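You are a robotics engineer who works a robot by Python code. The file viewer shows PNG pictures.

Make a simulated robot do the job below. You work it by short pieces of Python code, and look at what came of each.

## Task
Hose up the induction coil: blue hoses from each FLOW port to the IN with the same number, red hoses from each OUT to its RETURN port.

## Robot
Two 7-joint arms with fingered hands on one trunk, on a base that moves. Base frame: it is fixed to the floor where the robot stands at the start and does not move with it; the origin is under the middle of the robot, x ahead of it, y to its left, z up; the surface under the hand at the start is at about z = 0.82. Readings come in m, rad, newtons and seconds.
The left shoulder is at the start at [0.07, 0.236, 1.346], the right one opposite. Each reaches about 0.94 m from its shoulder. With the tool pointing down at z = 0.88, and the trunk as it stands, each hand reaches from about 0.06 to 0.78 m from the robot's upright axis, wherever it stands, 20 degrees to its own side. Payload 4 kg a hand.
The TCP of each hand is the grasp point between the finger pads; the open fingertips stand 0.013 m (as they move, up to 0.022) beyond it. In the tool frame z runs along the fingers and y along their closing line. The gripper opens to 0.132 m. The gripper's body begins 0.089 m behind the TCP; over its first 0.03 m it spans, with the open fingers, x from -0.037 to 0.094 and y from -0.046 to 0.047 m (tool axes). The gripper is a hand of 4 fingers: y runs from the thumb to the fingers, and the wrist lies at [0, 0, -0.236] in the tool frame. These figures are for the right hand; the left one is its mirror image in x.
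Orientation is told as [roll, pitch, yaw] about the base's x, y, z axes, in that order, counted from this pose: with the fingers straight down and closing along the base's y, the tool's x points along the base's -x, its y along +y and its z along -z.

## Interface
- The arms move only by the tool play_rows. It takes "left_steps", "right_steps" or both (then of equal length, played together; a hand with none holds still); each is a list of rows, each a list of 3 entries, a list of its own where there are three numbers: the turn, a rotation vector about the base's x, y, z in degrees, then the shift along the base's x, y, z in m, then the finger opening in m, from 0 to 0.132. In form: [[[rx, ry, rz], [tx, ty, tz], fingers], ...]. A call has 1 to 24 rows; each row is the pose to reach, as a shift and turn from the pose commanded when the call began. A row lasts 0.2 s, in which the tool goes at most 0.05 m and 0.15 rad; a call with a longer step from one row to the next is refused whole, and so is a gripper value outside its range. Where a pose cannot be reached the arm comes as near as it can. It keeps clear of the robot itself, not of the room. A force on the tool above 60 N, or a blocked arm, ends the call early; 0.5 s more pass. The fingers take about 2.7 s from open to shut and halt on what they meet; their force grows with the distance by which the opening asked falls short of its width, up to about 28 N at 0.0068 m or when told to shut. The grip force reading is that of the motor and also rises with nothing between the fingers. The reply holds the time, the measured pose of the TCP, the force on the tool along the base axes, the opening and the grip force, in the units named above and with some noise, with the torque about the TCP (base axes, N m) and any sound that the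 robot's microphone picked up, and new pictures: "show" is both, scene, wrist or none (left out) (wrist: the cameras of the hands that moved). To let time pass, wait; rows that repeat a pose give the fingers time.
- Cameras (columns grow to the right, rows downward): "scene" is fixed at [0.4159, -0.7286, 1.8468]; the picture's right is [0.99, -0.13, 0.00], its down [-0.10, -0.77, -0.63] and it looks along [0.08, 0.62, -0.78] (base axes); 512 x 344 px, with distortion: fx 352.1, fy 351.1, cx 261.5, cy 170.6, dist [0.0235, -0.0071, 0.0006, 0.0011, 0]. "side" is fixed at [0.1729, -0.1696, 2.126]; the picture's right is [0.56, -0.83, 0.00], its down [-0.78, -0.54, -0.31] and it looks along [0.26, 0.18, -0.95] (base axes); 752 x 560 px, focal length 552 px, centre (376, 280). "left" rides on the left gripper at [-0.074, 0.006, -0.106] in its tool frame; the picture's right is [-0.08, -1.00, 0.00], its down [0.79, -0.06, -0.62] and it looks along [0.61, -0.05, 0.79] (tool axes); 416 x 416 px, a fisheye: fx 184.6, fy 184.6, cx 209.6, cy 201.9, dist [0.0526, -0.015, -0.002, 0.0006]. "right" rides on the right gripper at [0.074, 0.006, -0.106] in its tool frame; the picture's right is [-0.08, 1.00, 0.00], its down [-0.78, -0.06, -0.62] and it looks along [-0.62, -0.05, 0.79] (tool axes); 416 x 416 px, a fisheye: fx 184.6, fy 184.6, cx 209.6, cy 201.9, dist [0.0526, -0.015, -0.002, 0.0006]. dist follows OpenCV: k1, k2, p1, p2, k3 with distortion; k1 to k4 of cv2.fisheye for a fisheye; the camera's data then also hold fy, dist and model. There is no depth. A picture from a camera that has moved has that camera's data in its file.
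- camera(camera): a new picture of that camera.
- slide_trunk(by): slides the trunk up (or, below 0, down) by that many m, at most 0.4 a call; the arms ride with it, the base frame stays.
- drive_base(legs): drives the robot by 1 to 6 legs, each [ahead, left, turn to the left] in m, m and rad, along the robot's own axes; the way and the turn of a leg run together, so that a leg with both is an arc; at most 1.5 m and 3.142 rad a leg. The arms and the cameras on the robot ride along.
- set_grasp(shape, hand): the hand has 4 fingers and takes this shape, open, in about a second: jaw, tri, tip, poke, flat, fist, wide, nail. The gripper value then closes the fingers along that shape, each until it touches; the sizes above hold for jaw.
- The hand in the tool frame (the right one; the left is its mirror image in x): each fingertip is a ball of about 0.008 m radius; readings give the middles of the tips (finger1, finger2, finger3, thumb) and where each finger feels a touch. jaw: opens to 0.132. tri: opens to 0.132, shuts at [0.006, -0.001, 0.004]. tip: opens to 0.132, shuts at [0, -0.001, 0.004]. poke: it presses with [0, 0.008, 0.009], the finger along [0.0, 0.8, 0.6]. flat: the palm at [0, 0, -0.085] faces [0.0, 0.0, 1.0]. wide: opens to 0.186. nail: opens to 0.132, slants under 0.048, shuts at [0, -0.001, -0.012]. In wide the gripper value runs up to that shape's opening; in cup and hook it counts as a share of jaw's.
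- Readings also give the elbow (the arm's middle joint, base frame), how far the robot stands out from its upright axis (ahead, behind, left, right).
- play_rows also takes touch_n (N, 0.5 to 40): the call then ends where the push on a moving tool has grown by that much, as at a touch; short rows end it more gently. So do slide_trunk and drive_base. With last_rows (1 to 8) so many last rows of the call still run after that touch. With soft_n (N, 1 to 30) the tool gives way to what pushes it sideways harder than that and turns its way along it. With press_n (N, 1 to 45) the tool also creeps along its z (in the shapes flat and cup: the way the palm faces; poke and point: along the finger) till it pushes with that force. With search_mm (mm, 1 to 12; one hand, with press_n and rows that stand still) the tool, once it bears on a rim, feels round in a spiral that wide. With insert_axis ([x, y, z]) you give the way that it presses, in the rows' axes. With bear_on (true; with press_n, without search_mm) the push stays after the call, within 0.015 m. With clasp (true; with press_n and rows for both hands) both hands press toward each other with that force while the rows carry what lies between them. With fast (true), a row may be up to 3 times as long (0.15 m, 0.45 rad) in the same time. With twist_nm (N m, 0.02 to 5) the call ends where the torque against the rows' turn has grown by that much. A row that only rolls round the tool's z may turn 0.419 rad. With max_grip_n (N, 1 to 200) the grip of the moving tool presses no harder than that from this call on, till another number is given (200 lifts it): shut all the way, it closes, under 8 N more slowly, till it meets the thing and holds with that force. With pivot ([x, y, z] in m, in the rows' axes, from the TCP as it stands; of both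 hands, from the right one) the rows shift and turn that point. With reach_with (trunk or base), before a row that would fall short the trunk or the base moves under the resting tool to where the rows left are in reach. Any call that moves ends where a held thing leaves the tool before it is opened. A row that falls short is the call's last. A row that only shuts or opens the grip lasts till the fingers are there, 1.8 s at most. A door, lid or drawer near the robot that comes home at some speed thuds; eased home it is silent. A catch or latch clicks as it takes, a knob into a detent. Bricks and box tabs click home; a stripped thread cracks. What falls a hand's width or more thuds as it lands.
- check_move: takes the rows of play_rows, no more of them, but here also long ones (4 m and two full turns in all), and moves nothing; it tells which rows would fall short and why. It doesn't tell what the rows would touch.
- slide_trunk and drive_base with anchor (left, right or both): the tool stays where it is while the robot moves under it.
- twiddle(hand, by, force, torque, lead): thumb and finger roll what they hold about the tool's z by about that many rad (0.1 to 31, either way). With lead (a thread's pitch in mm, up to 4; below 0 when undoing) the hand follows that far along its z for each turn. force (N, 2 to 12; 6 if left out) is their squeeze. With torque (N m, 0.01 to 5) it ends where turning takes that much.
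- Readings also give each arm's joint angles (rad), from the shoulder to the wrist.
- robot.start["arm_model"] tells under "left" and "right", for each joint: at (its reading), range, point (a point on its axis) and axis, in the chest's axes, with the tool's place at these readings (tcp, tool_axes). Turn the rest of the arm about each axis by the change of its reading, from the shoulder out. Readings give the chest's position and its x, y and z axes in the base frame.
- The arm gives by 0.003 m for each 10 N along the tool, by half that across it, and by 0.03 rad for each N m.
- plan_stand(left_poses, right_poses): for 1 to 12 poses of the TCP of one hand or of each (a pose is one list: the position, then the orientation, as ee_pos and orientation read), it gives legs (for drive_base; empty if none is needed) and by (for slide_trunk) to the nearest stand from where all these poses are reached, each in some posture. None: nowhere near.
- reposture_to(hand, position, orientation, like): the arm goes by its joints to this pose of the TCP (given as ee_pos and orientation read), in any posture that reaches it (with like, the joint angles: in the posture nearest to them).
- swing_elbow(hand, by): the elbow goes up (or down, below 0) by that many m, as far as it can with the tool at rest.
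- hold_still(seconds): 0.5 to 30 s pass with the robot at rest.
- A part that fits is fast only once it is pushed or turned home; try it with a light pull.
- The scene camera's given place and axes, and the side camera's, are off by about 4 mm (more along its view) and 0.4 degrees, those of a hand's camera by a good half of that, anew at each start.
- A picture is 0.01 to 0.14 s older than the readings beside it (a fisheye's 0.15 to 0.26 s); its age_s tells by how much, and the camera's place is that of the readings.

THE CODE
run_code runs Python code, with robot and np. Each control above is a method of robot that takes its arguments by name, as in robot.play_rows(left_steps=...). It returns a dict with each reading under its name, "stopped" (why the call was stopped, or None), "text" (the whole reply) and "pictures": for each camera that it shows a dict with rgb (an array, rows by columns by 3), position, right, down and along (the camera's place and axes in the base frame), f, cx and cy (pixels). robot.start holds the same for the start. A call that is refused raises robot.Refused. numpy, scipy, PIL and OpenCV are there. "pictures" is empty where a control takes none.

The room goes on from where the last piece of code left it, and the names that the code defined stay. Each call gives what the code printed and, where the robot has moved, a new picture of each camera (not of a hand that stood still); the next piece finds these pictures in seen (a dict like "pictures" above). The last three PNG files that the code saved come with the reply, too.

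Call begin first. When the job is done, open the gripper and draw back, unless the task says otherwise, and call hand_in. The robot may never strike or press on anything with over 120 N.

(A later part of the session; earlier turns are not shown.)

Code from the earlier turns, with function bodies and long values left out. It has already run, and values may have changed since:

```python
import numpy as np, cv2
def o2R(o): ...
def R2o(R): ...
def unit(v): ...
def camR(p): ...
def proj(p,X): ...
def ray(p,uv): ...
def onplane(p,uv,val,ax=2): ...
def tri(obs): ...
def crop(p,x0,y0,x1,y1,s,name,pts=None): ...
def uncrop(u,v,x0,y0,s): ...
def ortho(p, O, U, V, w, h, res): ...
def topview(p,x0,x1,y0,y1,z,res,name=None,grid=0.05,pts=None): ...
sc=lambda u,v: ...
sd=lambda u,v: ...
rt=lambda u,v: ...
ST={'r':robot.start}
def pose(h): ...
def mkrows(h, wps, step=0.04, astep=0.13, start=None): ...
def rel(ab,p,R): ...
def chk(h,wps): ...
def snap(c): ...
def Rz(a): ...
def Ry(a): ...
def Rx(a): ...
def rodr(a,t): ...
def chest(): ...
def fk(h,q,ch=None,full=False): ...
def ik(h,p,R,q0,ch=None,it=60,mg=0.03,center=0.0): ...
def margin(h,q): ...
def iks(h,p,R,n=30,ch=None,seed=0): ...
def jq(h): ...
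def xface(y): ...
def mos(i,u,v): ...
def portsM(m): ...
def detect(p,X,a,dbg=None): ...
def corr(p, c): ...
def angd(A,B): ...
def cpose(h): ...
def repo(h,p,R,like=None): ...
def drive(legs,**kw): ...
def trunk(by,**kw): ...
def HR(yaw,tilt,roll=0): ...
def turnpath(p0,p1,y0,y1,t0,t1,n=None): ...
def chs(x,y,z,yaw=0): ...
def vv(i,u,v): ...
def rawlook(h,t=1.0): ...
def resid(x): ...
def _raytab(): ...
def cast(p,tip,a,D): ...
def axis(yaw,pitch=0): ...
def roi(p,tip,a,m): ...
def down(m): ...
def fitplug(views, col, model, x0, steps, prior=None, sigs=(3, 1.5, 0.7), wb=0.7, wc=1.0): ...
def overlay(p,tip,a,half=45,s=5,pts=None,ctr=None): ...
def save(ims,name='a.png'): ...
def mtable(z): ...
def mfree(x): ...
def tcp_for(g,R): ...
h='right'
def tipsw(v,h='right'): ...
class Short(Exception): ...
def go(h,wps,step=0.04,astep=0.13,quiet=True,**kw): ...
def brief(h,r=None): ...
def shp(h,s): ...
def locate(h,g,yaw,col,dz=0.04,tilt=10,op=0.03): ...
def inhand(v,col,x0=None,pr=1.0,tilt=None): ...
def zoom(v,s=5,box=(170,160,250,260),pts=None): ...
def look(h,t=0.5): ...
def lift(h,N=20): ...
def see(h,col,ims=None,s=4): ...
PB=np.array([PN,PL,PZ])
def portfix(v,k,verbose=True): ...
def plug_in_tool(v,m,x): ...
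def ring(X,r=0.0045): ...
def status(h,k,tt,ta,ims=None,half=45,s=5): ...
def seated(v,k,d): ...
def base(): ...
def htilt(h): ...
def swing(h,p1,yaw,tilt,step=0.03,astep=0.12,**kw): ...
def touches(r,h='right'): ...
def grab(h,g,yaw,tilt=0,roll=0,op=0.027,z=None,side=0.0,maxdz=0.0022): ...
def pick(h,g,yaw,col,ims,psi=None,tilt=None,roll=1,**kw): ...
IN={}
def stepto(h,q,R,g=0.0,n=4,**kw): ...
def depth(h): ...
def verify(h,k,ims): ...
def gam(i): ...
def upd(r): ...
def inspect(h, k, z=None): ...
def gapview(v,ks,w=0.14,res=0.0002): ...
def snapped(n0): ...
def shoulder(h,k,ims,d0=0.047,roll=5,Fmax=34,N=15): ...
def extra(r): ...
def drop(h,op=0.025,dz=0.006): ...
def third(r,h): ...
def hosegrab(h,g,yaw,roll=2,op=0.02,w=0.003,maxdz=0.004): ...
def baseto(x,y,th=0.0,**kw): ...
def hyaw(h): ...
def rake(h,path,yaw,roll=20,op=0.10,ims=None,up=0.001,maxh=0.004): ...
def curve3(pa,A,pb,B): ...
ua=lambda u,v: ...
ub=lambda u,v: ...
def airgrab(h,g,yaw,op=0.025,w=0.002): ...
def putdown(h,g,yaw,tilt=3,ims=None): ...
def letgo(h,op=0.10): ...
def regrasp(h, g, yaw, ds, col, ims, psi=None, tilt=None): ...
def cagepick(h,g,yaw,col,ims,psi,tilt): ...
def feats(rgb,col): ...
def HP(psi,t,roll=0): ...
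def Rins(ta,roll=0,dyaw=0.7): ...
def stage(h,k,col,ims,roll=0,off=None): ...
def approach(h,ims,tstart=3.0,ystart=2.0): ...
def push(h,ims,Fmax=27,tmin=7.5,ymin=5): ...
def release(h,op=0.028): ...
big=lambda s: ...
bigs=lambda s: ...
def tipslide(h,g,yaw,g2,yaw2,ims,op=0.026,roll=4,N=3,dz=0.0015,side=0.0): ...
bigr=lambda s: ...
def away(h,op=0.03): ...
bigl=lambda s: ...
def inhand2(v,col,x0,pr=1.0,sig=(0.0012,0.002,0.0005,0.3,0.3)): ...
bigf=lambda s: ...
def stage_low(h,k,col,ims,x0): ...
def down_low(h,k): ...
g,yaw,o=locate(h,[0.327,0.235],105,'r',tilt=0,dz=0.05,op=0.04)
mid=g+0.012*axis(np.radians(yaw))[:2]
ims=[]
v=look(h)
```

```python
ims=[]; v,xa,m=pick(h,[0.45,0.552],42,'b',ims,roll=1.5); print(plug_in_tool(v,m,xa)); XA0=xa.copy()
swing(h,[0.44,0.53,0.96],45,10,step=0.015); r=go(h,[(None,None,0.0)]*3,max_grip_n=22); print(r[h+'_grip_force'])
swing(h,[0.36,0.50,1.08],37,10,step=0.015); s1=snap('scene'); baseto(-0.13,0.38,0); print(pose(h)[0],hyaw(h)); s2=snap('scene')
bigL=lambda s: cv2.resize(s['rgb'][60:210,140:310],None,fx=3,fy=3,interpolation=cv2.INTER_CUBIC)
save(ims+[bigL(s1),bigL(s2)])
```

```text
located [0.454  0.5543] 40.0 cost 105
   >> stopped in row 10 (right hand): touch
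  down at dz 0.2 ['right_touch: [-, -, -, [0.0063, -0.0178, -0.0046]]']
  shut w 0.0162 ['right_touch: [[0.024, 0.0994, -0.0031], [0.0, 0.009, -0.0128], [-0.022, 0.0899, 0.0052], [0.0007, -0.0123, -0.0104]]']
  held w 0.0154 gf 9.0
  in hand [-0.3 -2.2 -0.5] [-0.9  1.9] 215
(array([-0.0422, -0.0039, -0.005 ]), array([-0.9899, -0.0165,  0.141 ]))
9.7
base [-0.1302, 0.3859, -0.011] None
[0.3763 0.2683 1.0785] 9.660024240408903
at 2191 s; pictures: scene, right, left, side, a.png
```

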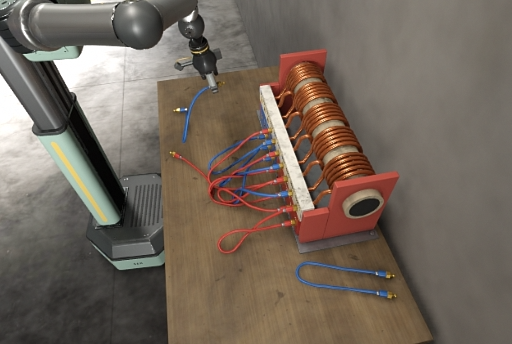

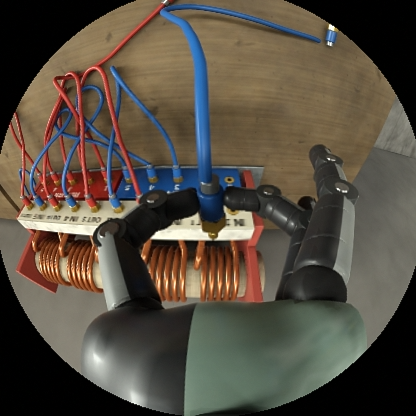

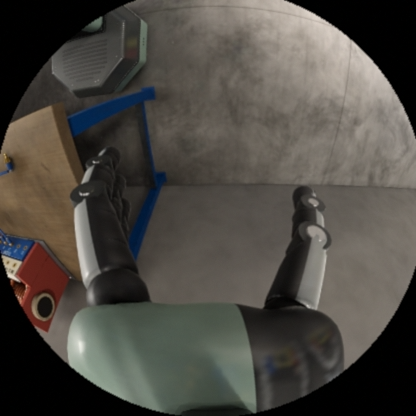

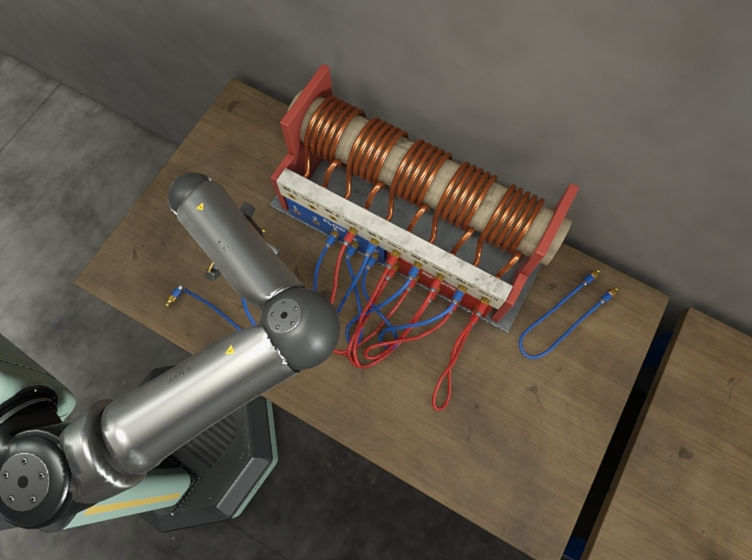

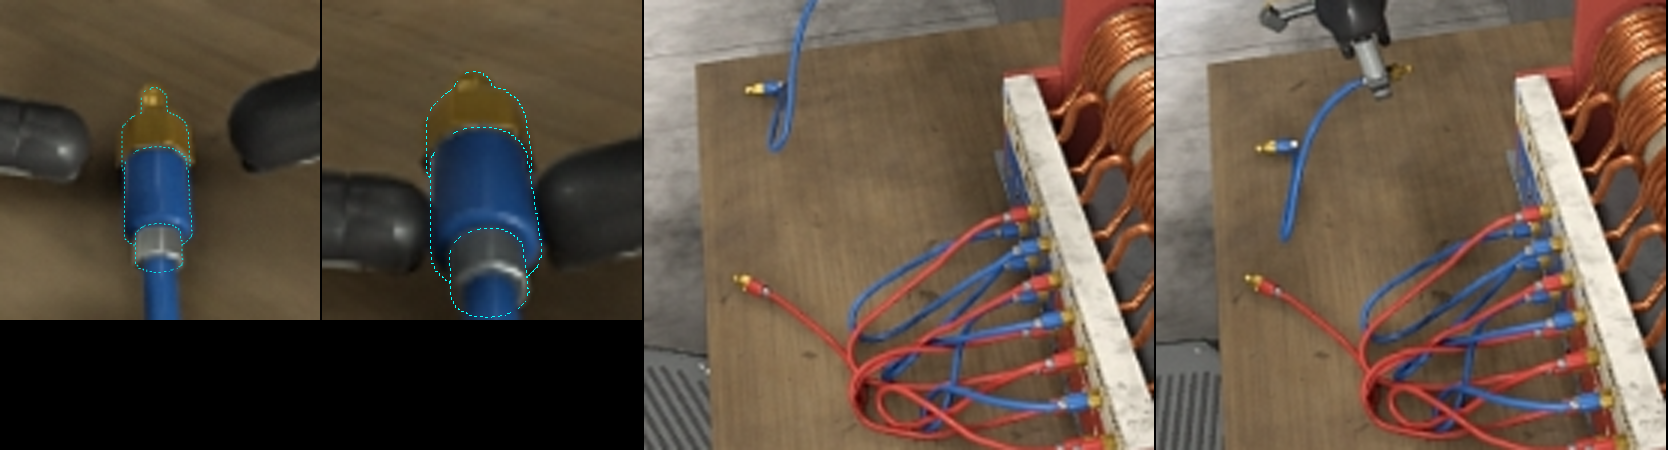

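```python
baseto(-0.11,0.42,0); ims=[]; v,xa,m=stage_low(h,1,'b',ims,XA0); save(ims)
```

```text
base [-0.1087, 0.4206, -0.001] None
   fit [-3.  -1.7 -0.5] [-0.6  3.8] 465
   fit [-3.  -1.7 -0.5] [-0.5  3.9] 468
   fit [-3.1 -1.7 -0.5] [-0.5  3.7] 468
[-0.0397 -0.0031 -0.0069] [-0.9941 -0.0102  0.1082]
at 2199 s; pictures: scene, right, left, side, a.png
```

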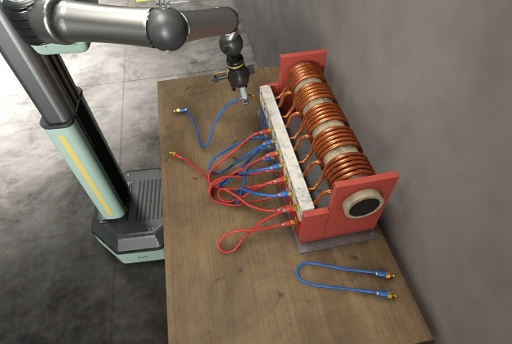

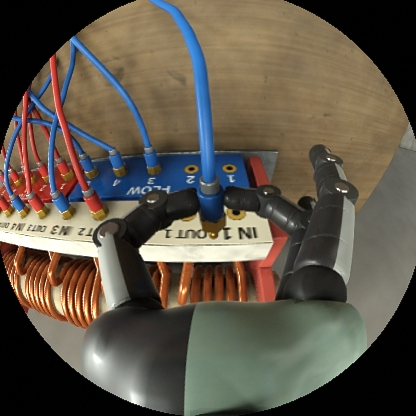

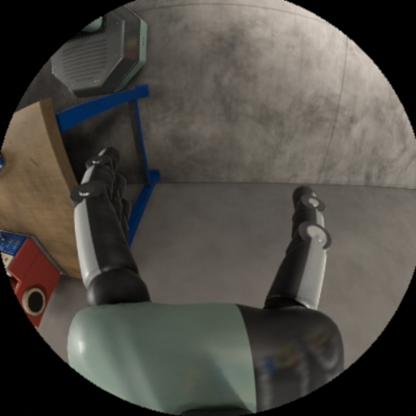

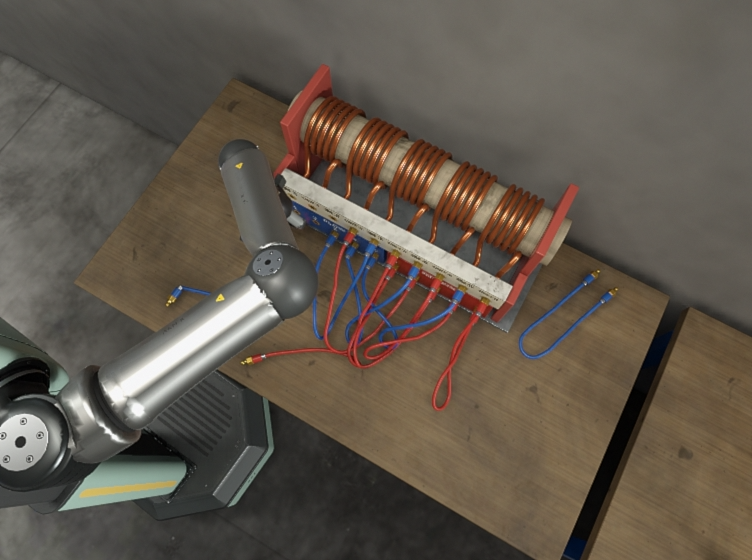

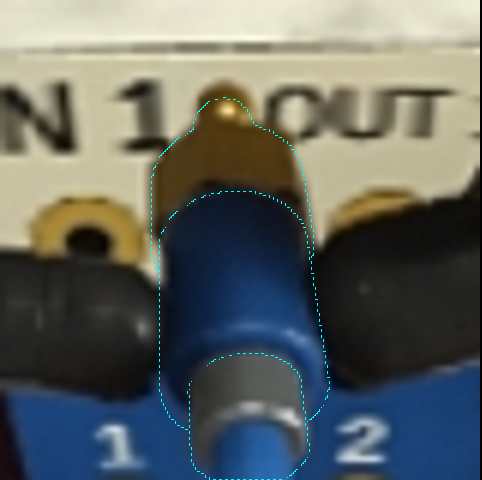

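```python
xb=xa.copy(); xb[0]+=0.0023; xb[4]+=np.radians(0.8); ims=[overlay(v,*m(xb),half=40,s=5)]
tt,ta=plug_in_tool(v,m,xb); IN.update(tt=tt,ta=ta); down_low(h,1); approach(h,ims); v=look(h); ims.append(gam(overlay(v,v['tcp'][0]+v['tcp'][1]@tt,v['tcp'][1]@ta,half=40,s=5))); save(ims)
```

```text
hand yaw,tilt [1.3 5.4] -> [2.  5.4]
  ports [0] shift(n,l,z) mm [ 0.7 -1.4  0.4] res 0.02
  tip-port (n,l,z) mm [-15.1   3.   -0.2] axis [1.    0.028 0.002] F [-0.4  0.  -0.9] ee-cam [ 0.4 -0.7 -0.7] cmd-cam [-0.6 -1.5 -0.1]
  no ports seen
  tip-port (n,l,z) mm [-3.5 -3.   0.2] axis [1.    0.03  0.001] F [ 0.   0.1 -0.3] ee-cam [-1.3  1.2 -0.9] cmd-cam [-1.4  0.2 -0.5]
at 2206 s; pictures: scene, right, side, a.png
```

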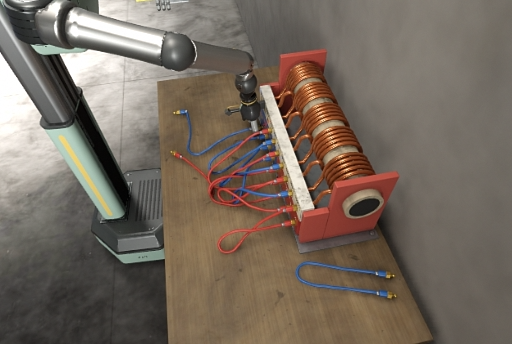

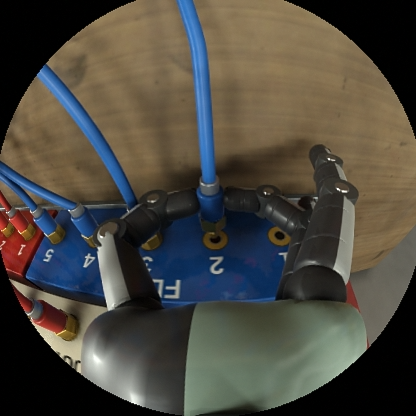

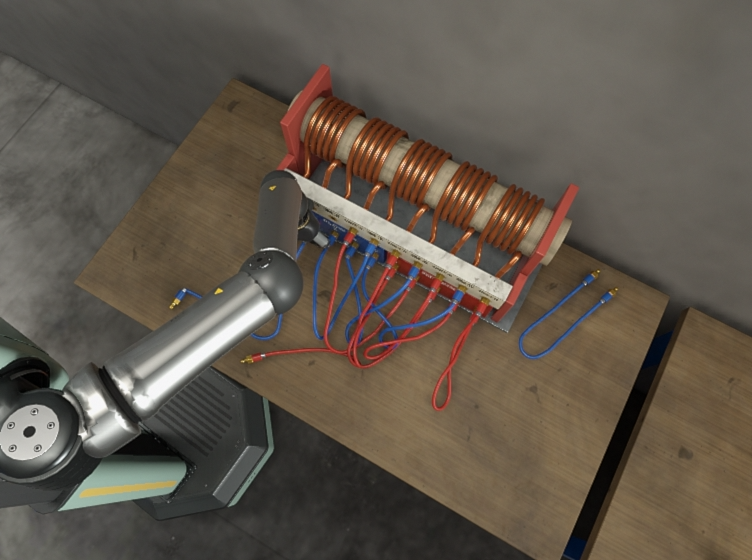

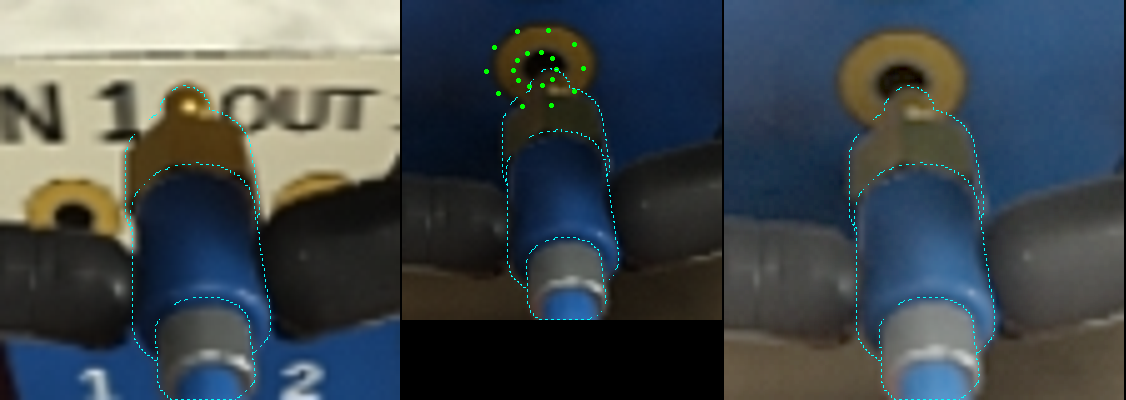

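```python
IN['P0']=IN['P0']+PB.T@np.array([0,-0.0019,0.001]); ims=[]; ok=push(h,ims); print('ok',ok)
if ok:
    release(h); away(h); swing(h,[0.33,0.33,1.03],100,0); baseto(-0.15,0.38,0.5); print(pose(h)[0],hyaw(h)); swing(h,[0.27,0.44,0.99],170,0); v=look(h); topview(v,0.10,0.50,0.12,0.62,0.827,0.0005,'t1.png')
save(ims+[bigL(snap('scene'))])
```

```text
## heard: snap
   -2:-0/0/-1 1:-0/-0/-1 3:0/-0/-0 5:-2/0/-0 7:-4/-0/-0 9:-6/-1/0 11:-6/-0/0 14:-7/-2/0 16:-11/-2/-0 18:-13/-3/1 20:-16/-2/1 21:-18/-1/1 23:-21/-1/2 25:-17/-0/1 T [0.02, -0.28, 0.01] gf 28.3 3rd
  no ports seen
  depth [17.5  1.5  1.9] snap True
ok True
  released [-5.6 -0.7  0.6] [-0.9  2.9  1.6] 0.0293 ['right_touch: [-, -, -, [0.0005, -0.0525, -0.0111]]']
base [-0.1502, 0.3815, 0.504] None
[0.2782 0.5148 1.0295] 129.03009546346138
at 2238 s; pictures: scene, right, left, side, t1.png, a.png
```

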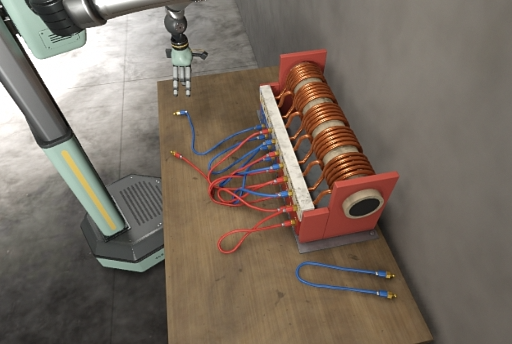

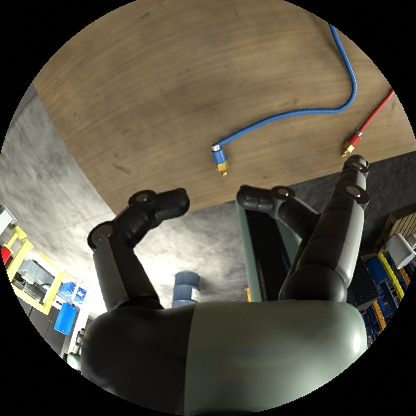

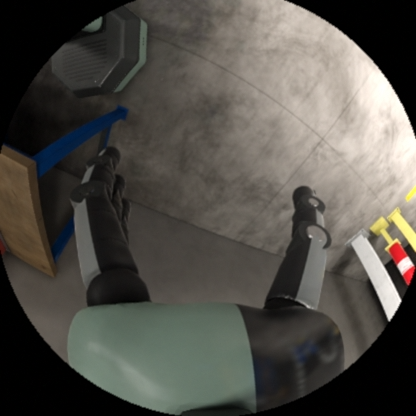

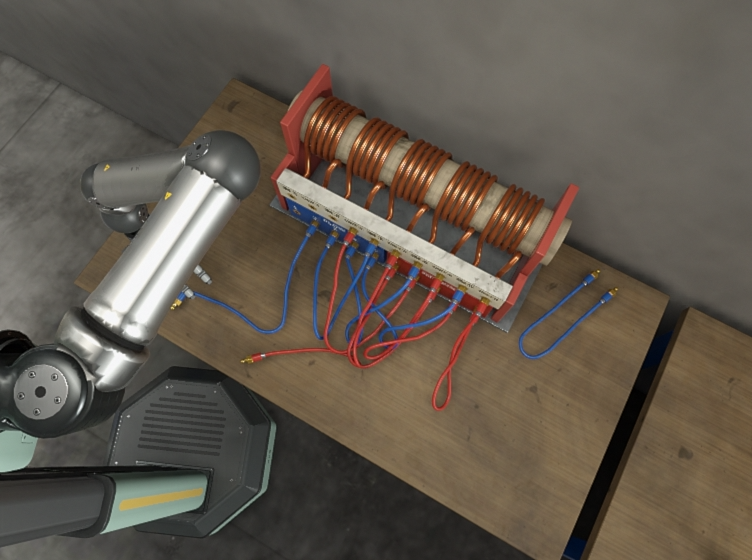

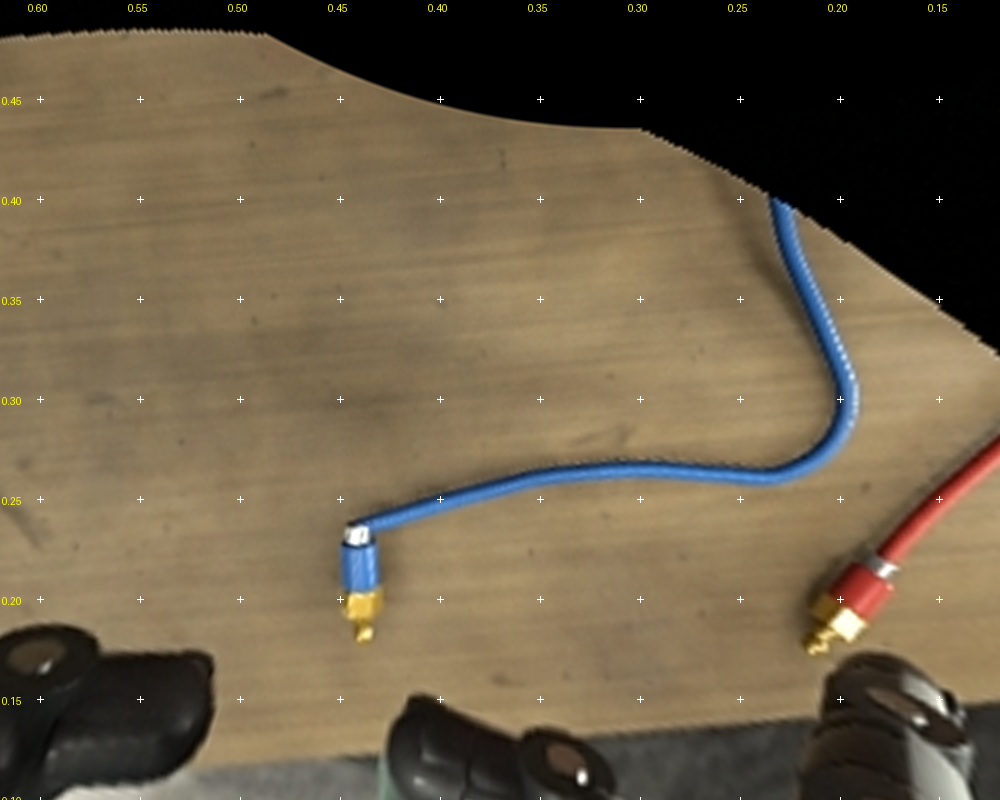

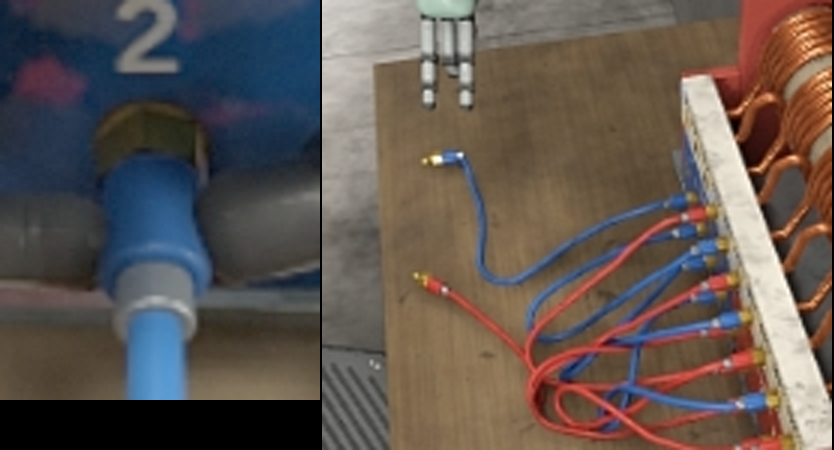

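```python
swing(h,[0.23,0.44,0.93],180,0); g,yaw,o=locate(h,[0.222,0.441],183,'b',tilt=0,dz=0.05,op=0.04)
mid=g+0.012*axis(np.radians(yaw))[:2]
ims=[]; tipslide(h,mid,yaw-8,[0.225,0.452],128,ims,roll=6); go(h,[(None,None,0.03)]*5); swing(h,[0.25,0.43,0.95],130,0); v=look(h); save(ims); topview(v,0.12,0.42,0.25,0.58,0.827,0.0005,'t1.png')
```

```text
located [0.2236 0.4396] 182.8 cost 100
   >> stopped in row 11 (right hand): touch
  down at 4.7 []
  w 0.0187 2.6 ['right_touch: [-, [-0.0009, 0.0093, 0.0069], -, [0.0011, -0.0116, 0.0058]]']
at 2265 s; pictures: scene, right, side, a.png, t1.png
```

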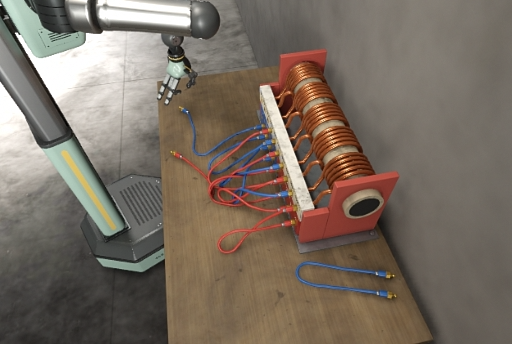

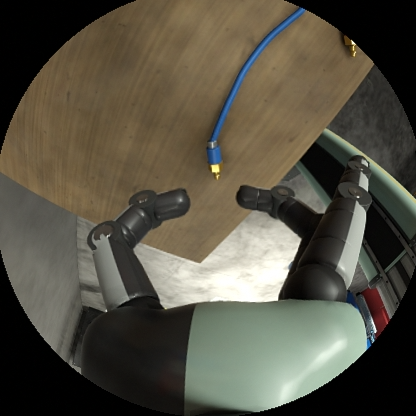

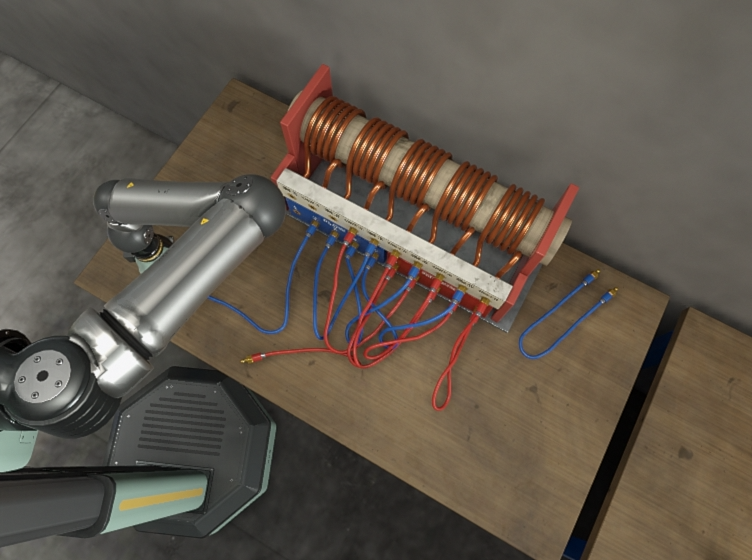

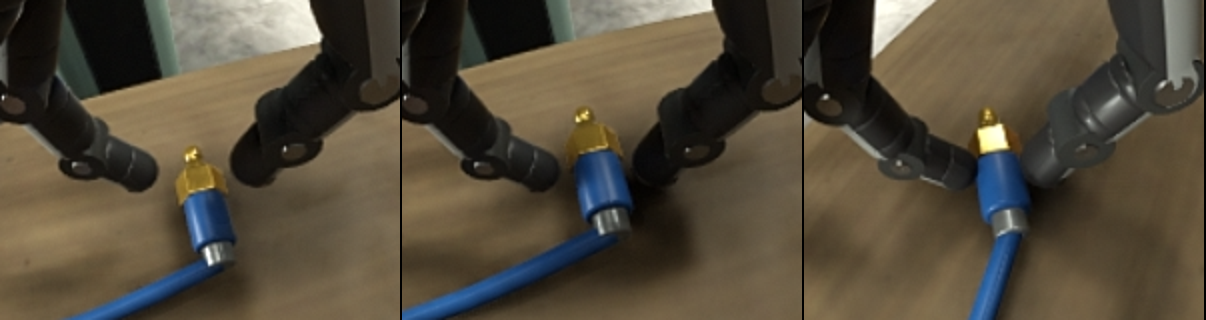

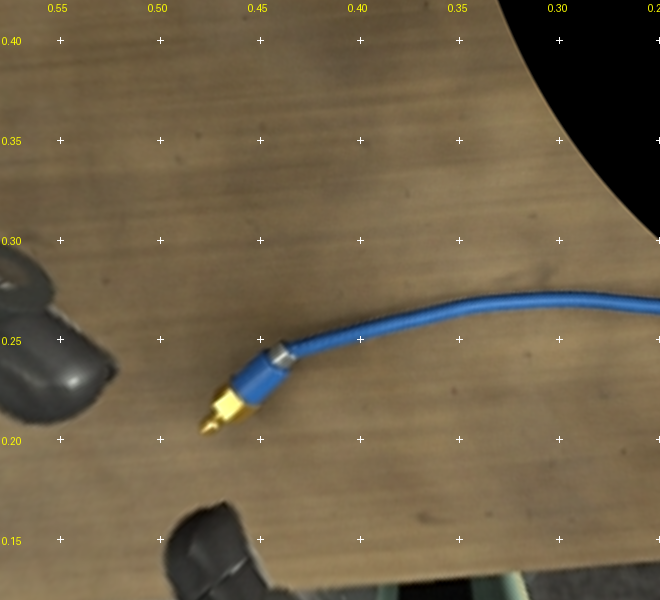

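```python
ims=[]; v,xa,m=pick(h,[0.236,0.445],135,'b',ims,roll=1.5); print(plug_in_tool(v,m,xa)); XA0=xa.copy()
if -0.0035<xa[0]<0.004:
    swing(h,[0.25,0.44,0.96],130,10,step=0.015); r=go(h,[(None,None,0.0)]*3,max_grip_n=22); print(r[h+'_grip_force'])
    swing(h,[0.30,0.46,1.03],70,10,step=0.015); baseto(-0.13,0.38,0); print(pose(h)[0],hyaw(h)); swing(h,[0.38,0.25,1.03],12,10,step=0.015); baseto(-0.11,0.38,0); s1=snap('scene')
    xa=stage(h,12,'b',ims); approach(h,ims); ims.append(bigL(s1))
save(ims)
```

```text
located [0.2349 0.4465] 133.9 cost 169
   >> stopped in row 9 (right hand): touch
  down at dz -0.1 ['right_touch: [-, -, -, [0.0061, -0.0181, -0.0033]]']
  shut w 0.0176 ['right_touch: [[0.0235, 0.0998, -0.0039], [0.0, 0.0089, -0.0123], -, [0.0009, -0.0124, -0.0111]]']
  held w 0.0134 gf 8.9
  in hand [-0.  -1.1  0.1] [-1.1 -3.5] 216
(array([-0.0418, -0.003 , -0.0015]), array([-0.9721, -0.02  ,  0.2339]))
9.8
base [-0.1321, 0.3759, -0.014] None
[0.3042 0.2273 1.0289] 40.41091748401994
base [-0.1127, 0.3794, -0.003] None
  in hand [-1.8 -1.2  0.6] [-2.2 -3.7] 393
  hand yaw,tilt [ 2.8 13.7] -> [ 2.8 13.7]
  ports [0, 11] shift(n,l,z) mm [ 0.2 -1.6  0.2] res 0.15
  tip-port (n,l,z) mm [-17.9   2.2   0.5] axis [1.    0.015 0.003] F [-0.2  0.4 -0.5] ee-cam [-1.3 -0.6  0.4] cmd-cam [ 2.6 -0.5 -0.6]
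  ports [0] shift(n,l,z) mm [ 0.3 -1.6 -0.6] res 0.04
  tip-port (n,l,z) mm [-4.6 -0.8  0.2] axis [1.    0.017 0.004] F [-0.5 -0.4 -0.3] ee-cam [-1.   1.5  0. ] cmd-cam [ 2.1  0.4 -0.4]
at 2294 s; pictures: scene, right, left, side, a.png
```

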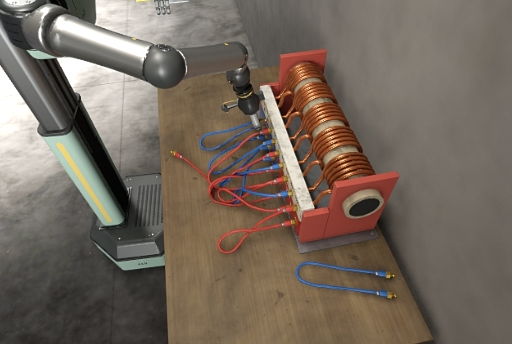

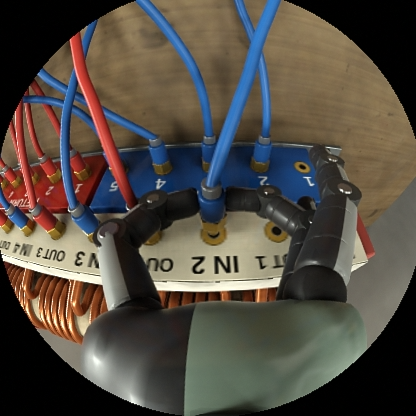

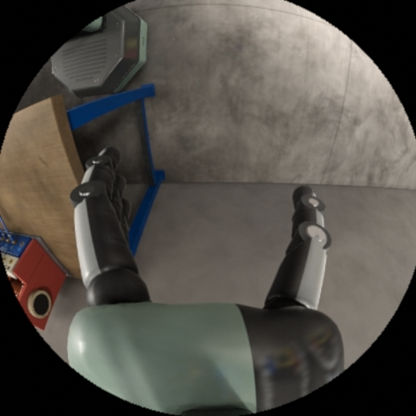

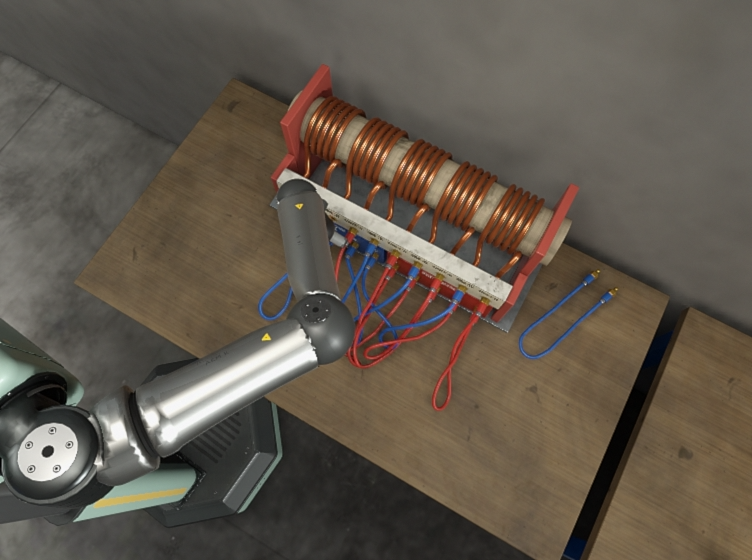

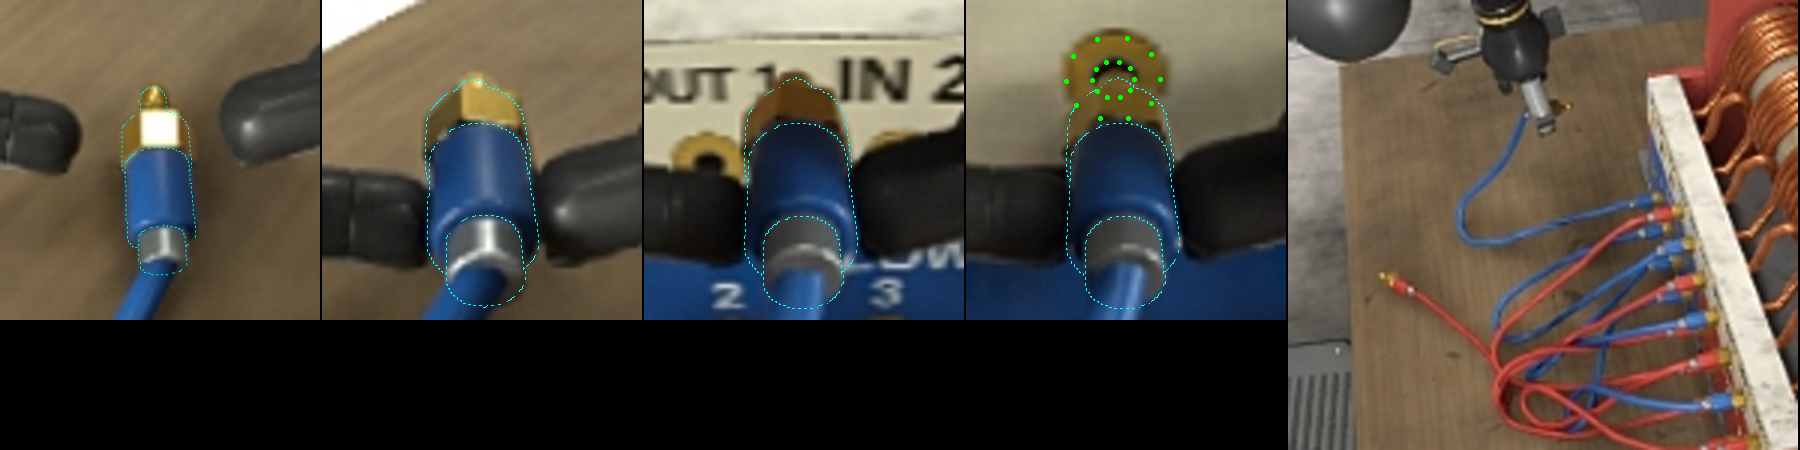

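```python
ims=[]; ok=push(h,ims); print('ok',ok)
if ok:
    release(h); away(h); swing(h,[0.36,0.15,1.12],0,0); baseto(-0.11,-0.17,0); print(pose(h)[0],ST['r']['stands out'] if 'stands out' in ST['r'] else '')
    print(chk(h,[([0.60,-0.40,1.05],HR(-10,0),None),([0.80,-0.40,0.95],HR(-10,0),None),([0.81,-0.40,0.82],HR(-5,10),None)]))
save(ims+[bigL(snap('scene'))])
```

```text
## heard: snap
   -2:0/0/-0 1:0/0/-0 3:-1/0/-0 5:-3/1/0 7:-5/-0/-0 9:-7/0/-1 11:-5/-0/0 14:-8/-0/-0 16:-11/-1/-1 18:-13/-0/1 20:-16/0/1 21:-19/-1/1 23:-17/-1/-0 T [-0.01, -0.17, 0.11] gf 27.7 3rd
  no ports seen
  depth [15.2  0.  -2.8] snap True
ok True
  released [-6.2 -0.8 -0.2] [-0.9  4.1  0.8] 0.0294 ['right_touch: [-, -, -, [0.0005, -0.0541, -0.0153]]']
base [-0.1044, -0.1753, 0.0] None
[ 0.3672 -0.4013  1.1203] [0.519, 0.288, 0.713, 0.538]
right hand would fall short: row 2, 3 (row 2: joint 3 at its end (1 is at the shoulder); short by 0.193 m and 0.0 rad; no clear posture reaches the last pose from here; it does with the base 0.2 m ahead and 0.0 to the left and the trunk moved by -0.15; with reach_with the robot looks for a place from which the rows are in reach)
right fingertips at the last pose, as now bent (base frame): [[0.794, -0.298, 0.828], [0.809, -0.379, 0.831], [0.839, -0.302, 0.836], [0.805, -0.426, 0.833]]
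at 2320 s; pictures: scene, right, left, side, a.png
```

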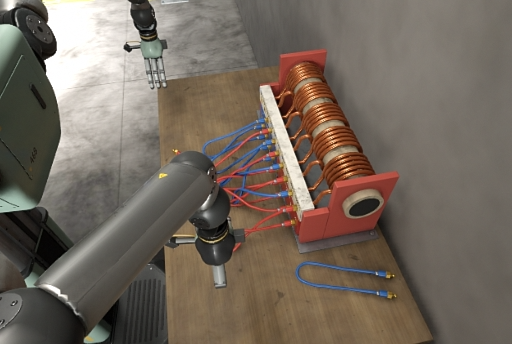

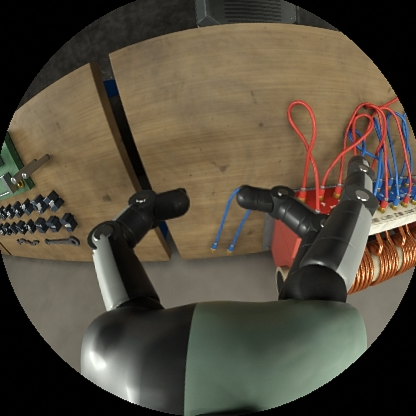

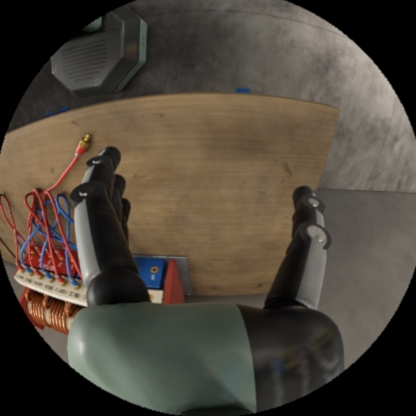

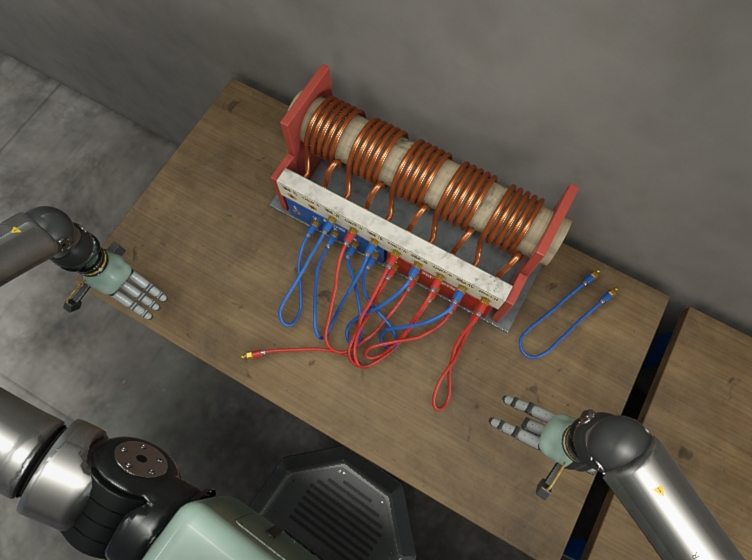

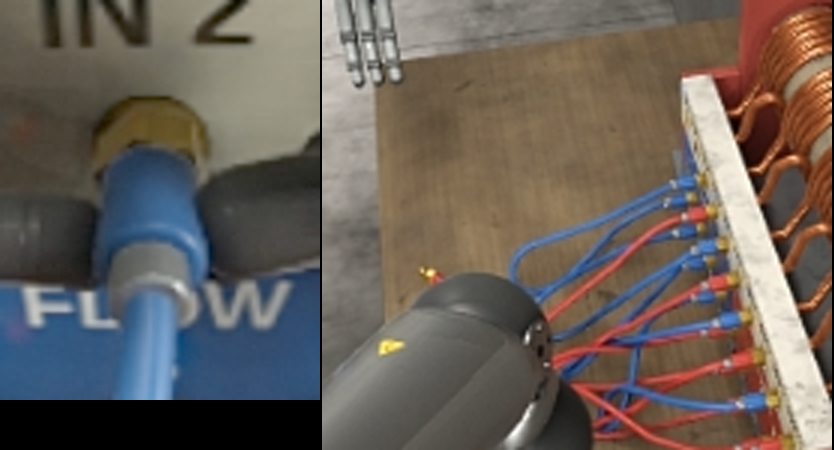

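```python
baseto(-0.02,-0.12,0); swing(h,[0.52,-0.37,1.05],0,0); swing(h,[0.58,-0.37,0.97],0,0); v=look(h); topview(v,0.45,0.90,-0.58,-0.18,0.824,0.0006,'t1.png')
R=HR(90,0,20); print(chk(h,[([0.55,-0.36,0.97],HR(45,0),None),([0.55,-0.345,0.90],R,None),([0.55,-0.345,0.85],R,None),([0.24,-0.38,0.85],R,None)]))
```

```text
base [-0.0205, -0.115, 0.005] None
every row is in reach
right fingertips at the last pose, as now bent (base frame): [[0.149, -0.404, 0.897], [0.223, -0.381, 0.868], [0.149, -0.358, 0.897], [0.268, -0.381, 0.854]]
at 2325 s; pictures: scene, right, left, side, t1.png
```

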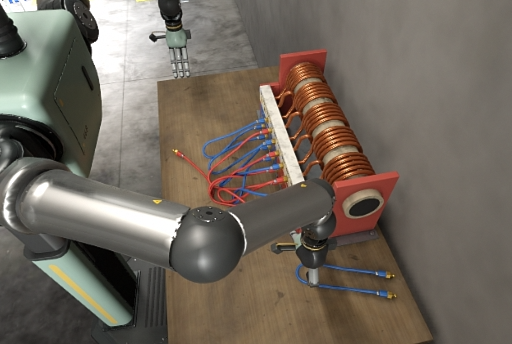

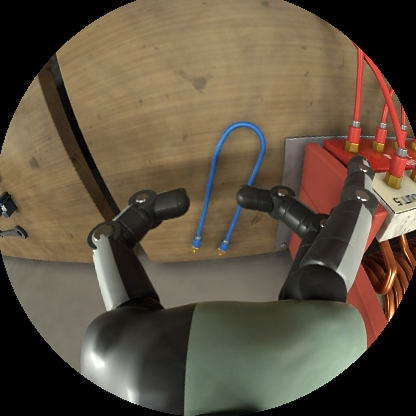

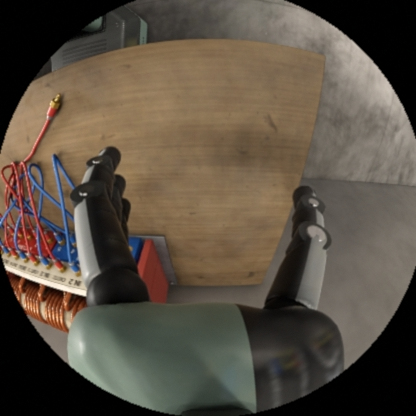

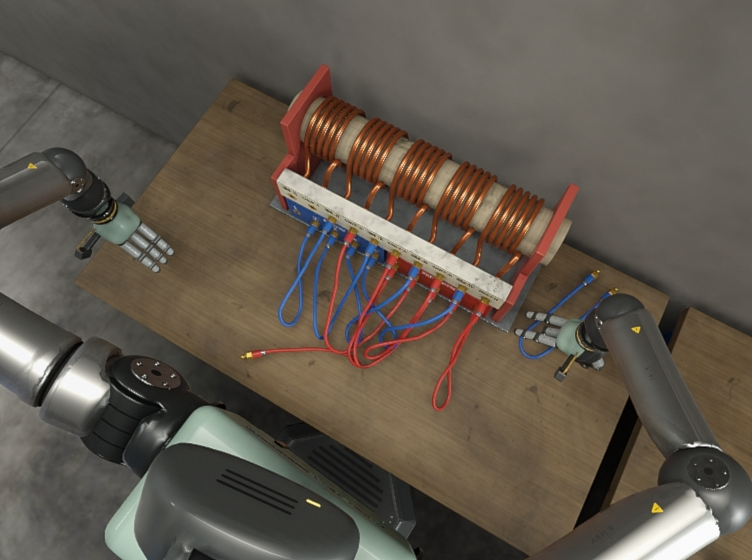

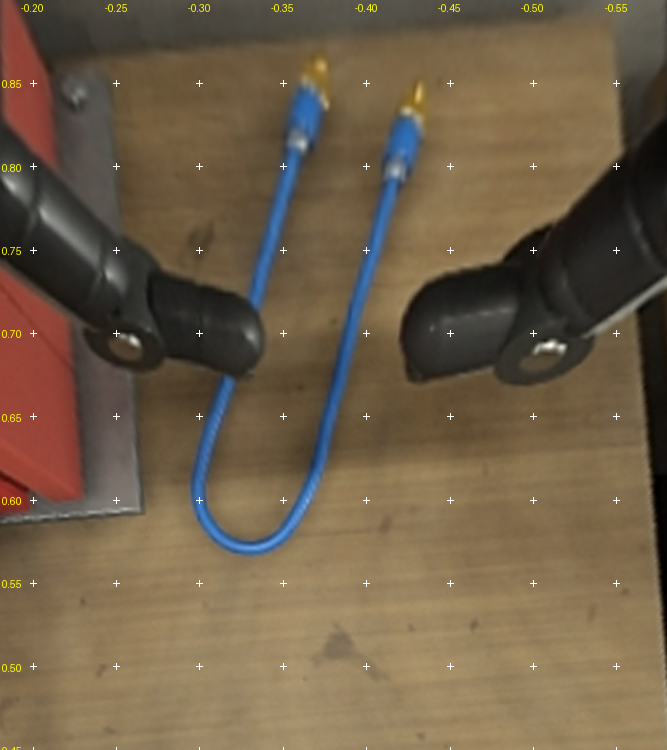

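```python
swing(h,[0.54,-0.36,1.0],90,0); ims=[]; rake(h,[[0.597,-0.335],[0.50,-0.338],[0.25,-0.35]],90,ims=ims); shp(h,'nail'); go(h,[(None,None,0.03)]*5)
swing(h,[0.36,-0.37,1.0],45,0); swing(h,[0.46,-0.39,0.97],-5,0); v=look(h); topview(v,0.2,0.65,-0.58,-0.15,0.826,0.0006,'t1.png'); save(ims)
```

```text
>> stopped in row 11 (right hand): touch
  rake down at 2.0
at 2364 s; pictures: scene, right, side, t1.png, a.png
```

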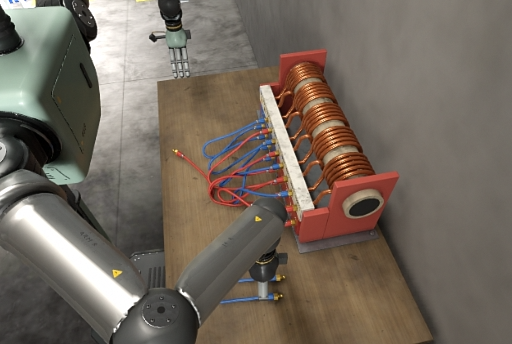

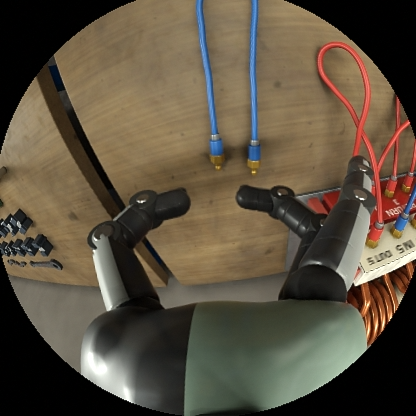

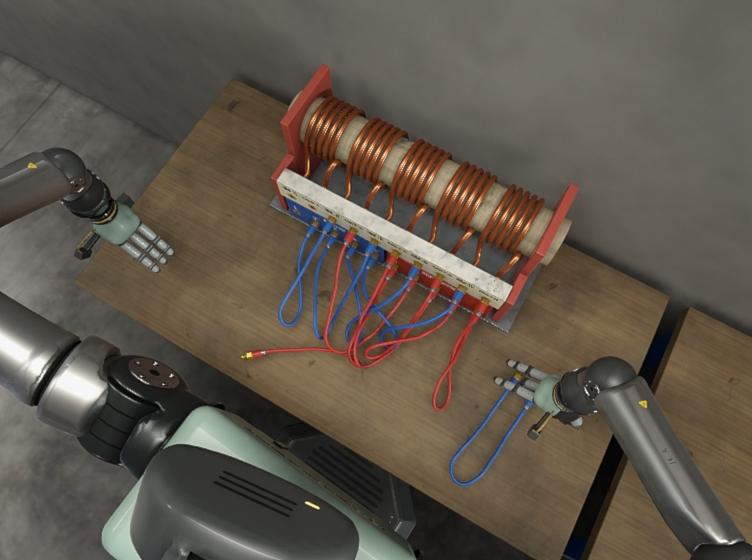

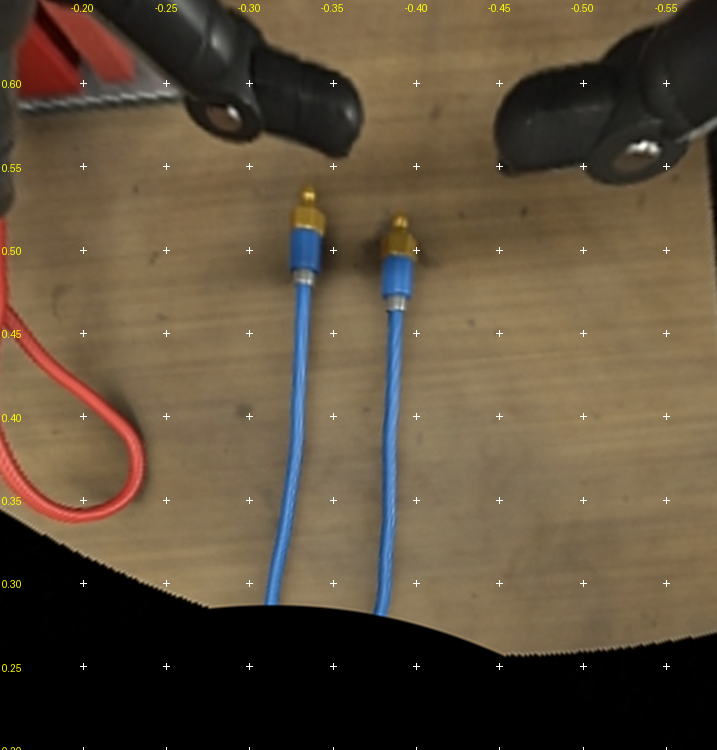

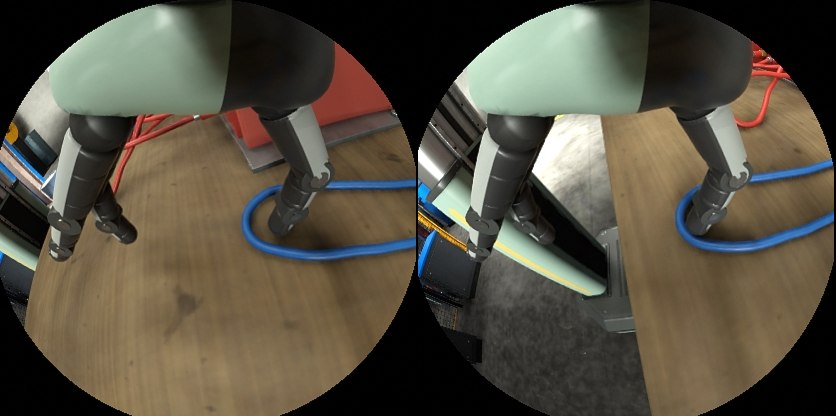

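```python
baseto(-0.09,-0.10,0); ims=[]; v,xa,m=pick(h,[0.494,-0.334],-3,'b',ims,roll=1.5,op=0.025,side=0.0015); print(plug_in_tool(v,m,xa)); XA0=xa.copy(); save(ims)
```

```text
base [-0.0902, -0.1041, 0.002] None
located [ 0.4948 -0.3328] -3.6 cost 127
   >> stopped in row 9 (right hand): touch
  down at dz 1.3 ['right_touch: [-, [0.0052, 0.0162, -0.0021], -, [0.0063, -0.0163, -0.0036]]']
  shut w 0.0171 ['right_touch: [[0.024, 0.1003, -0.0028], [-0.001, 0.0095, -0.0119], -, [-0.0001, -0.0122, -0.0108]]']
  held w 0.014 gf 8.7
  in hand [-2.9 -1.6 -0.4] [-2.9 -0.8] 228
(array([-0.0393, -0.0048, -0.0035]), array([-0.9809, -0.0505,  0.1879]))
at 2377 s; pictures: scene, right, left, side, a.png
```

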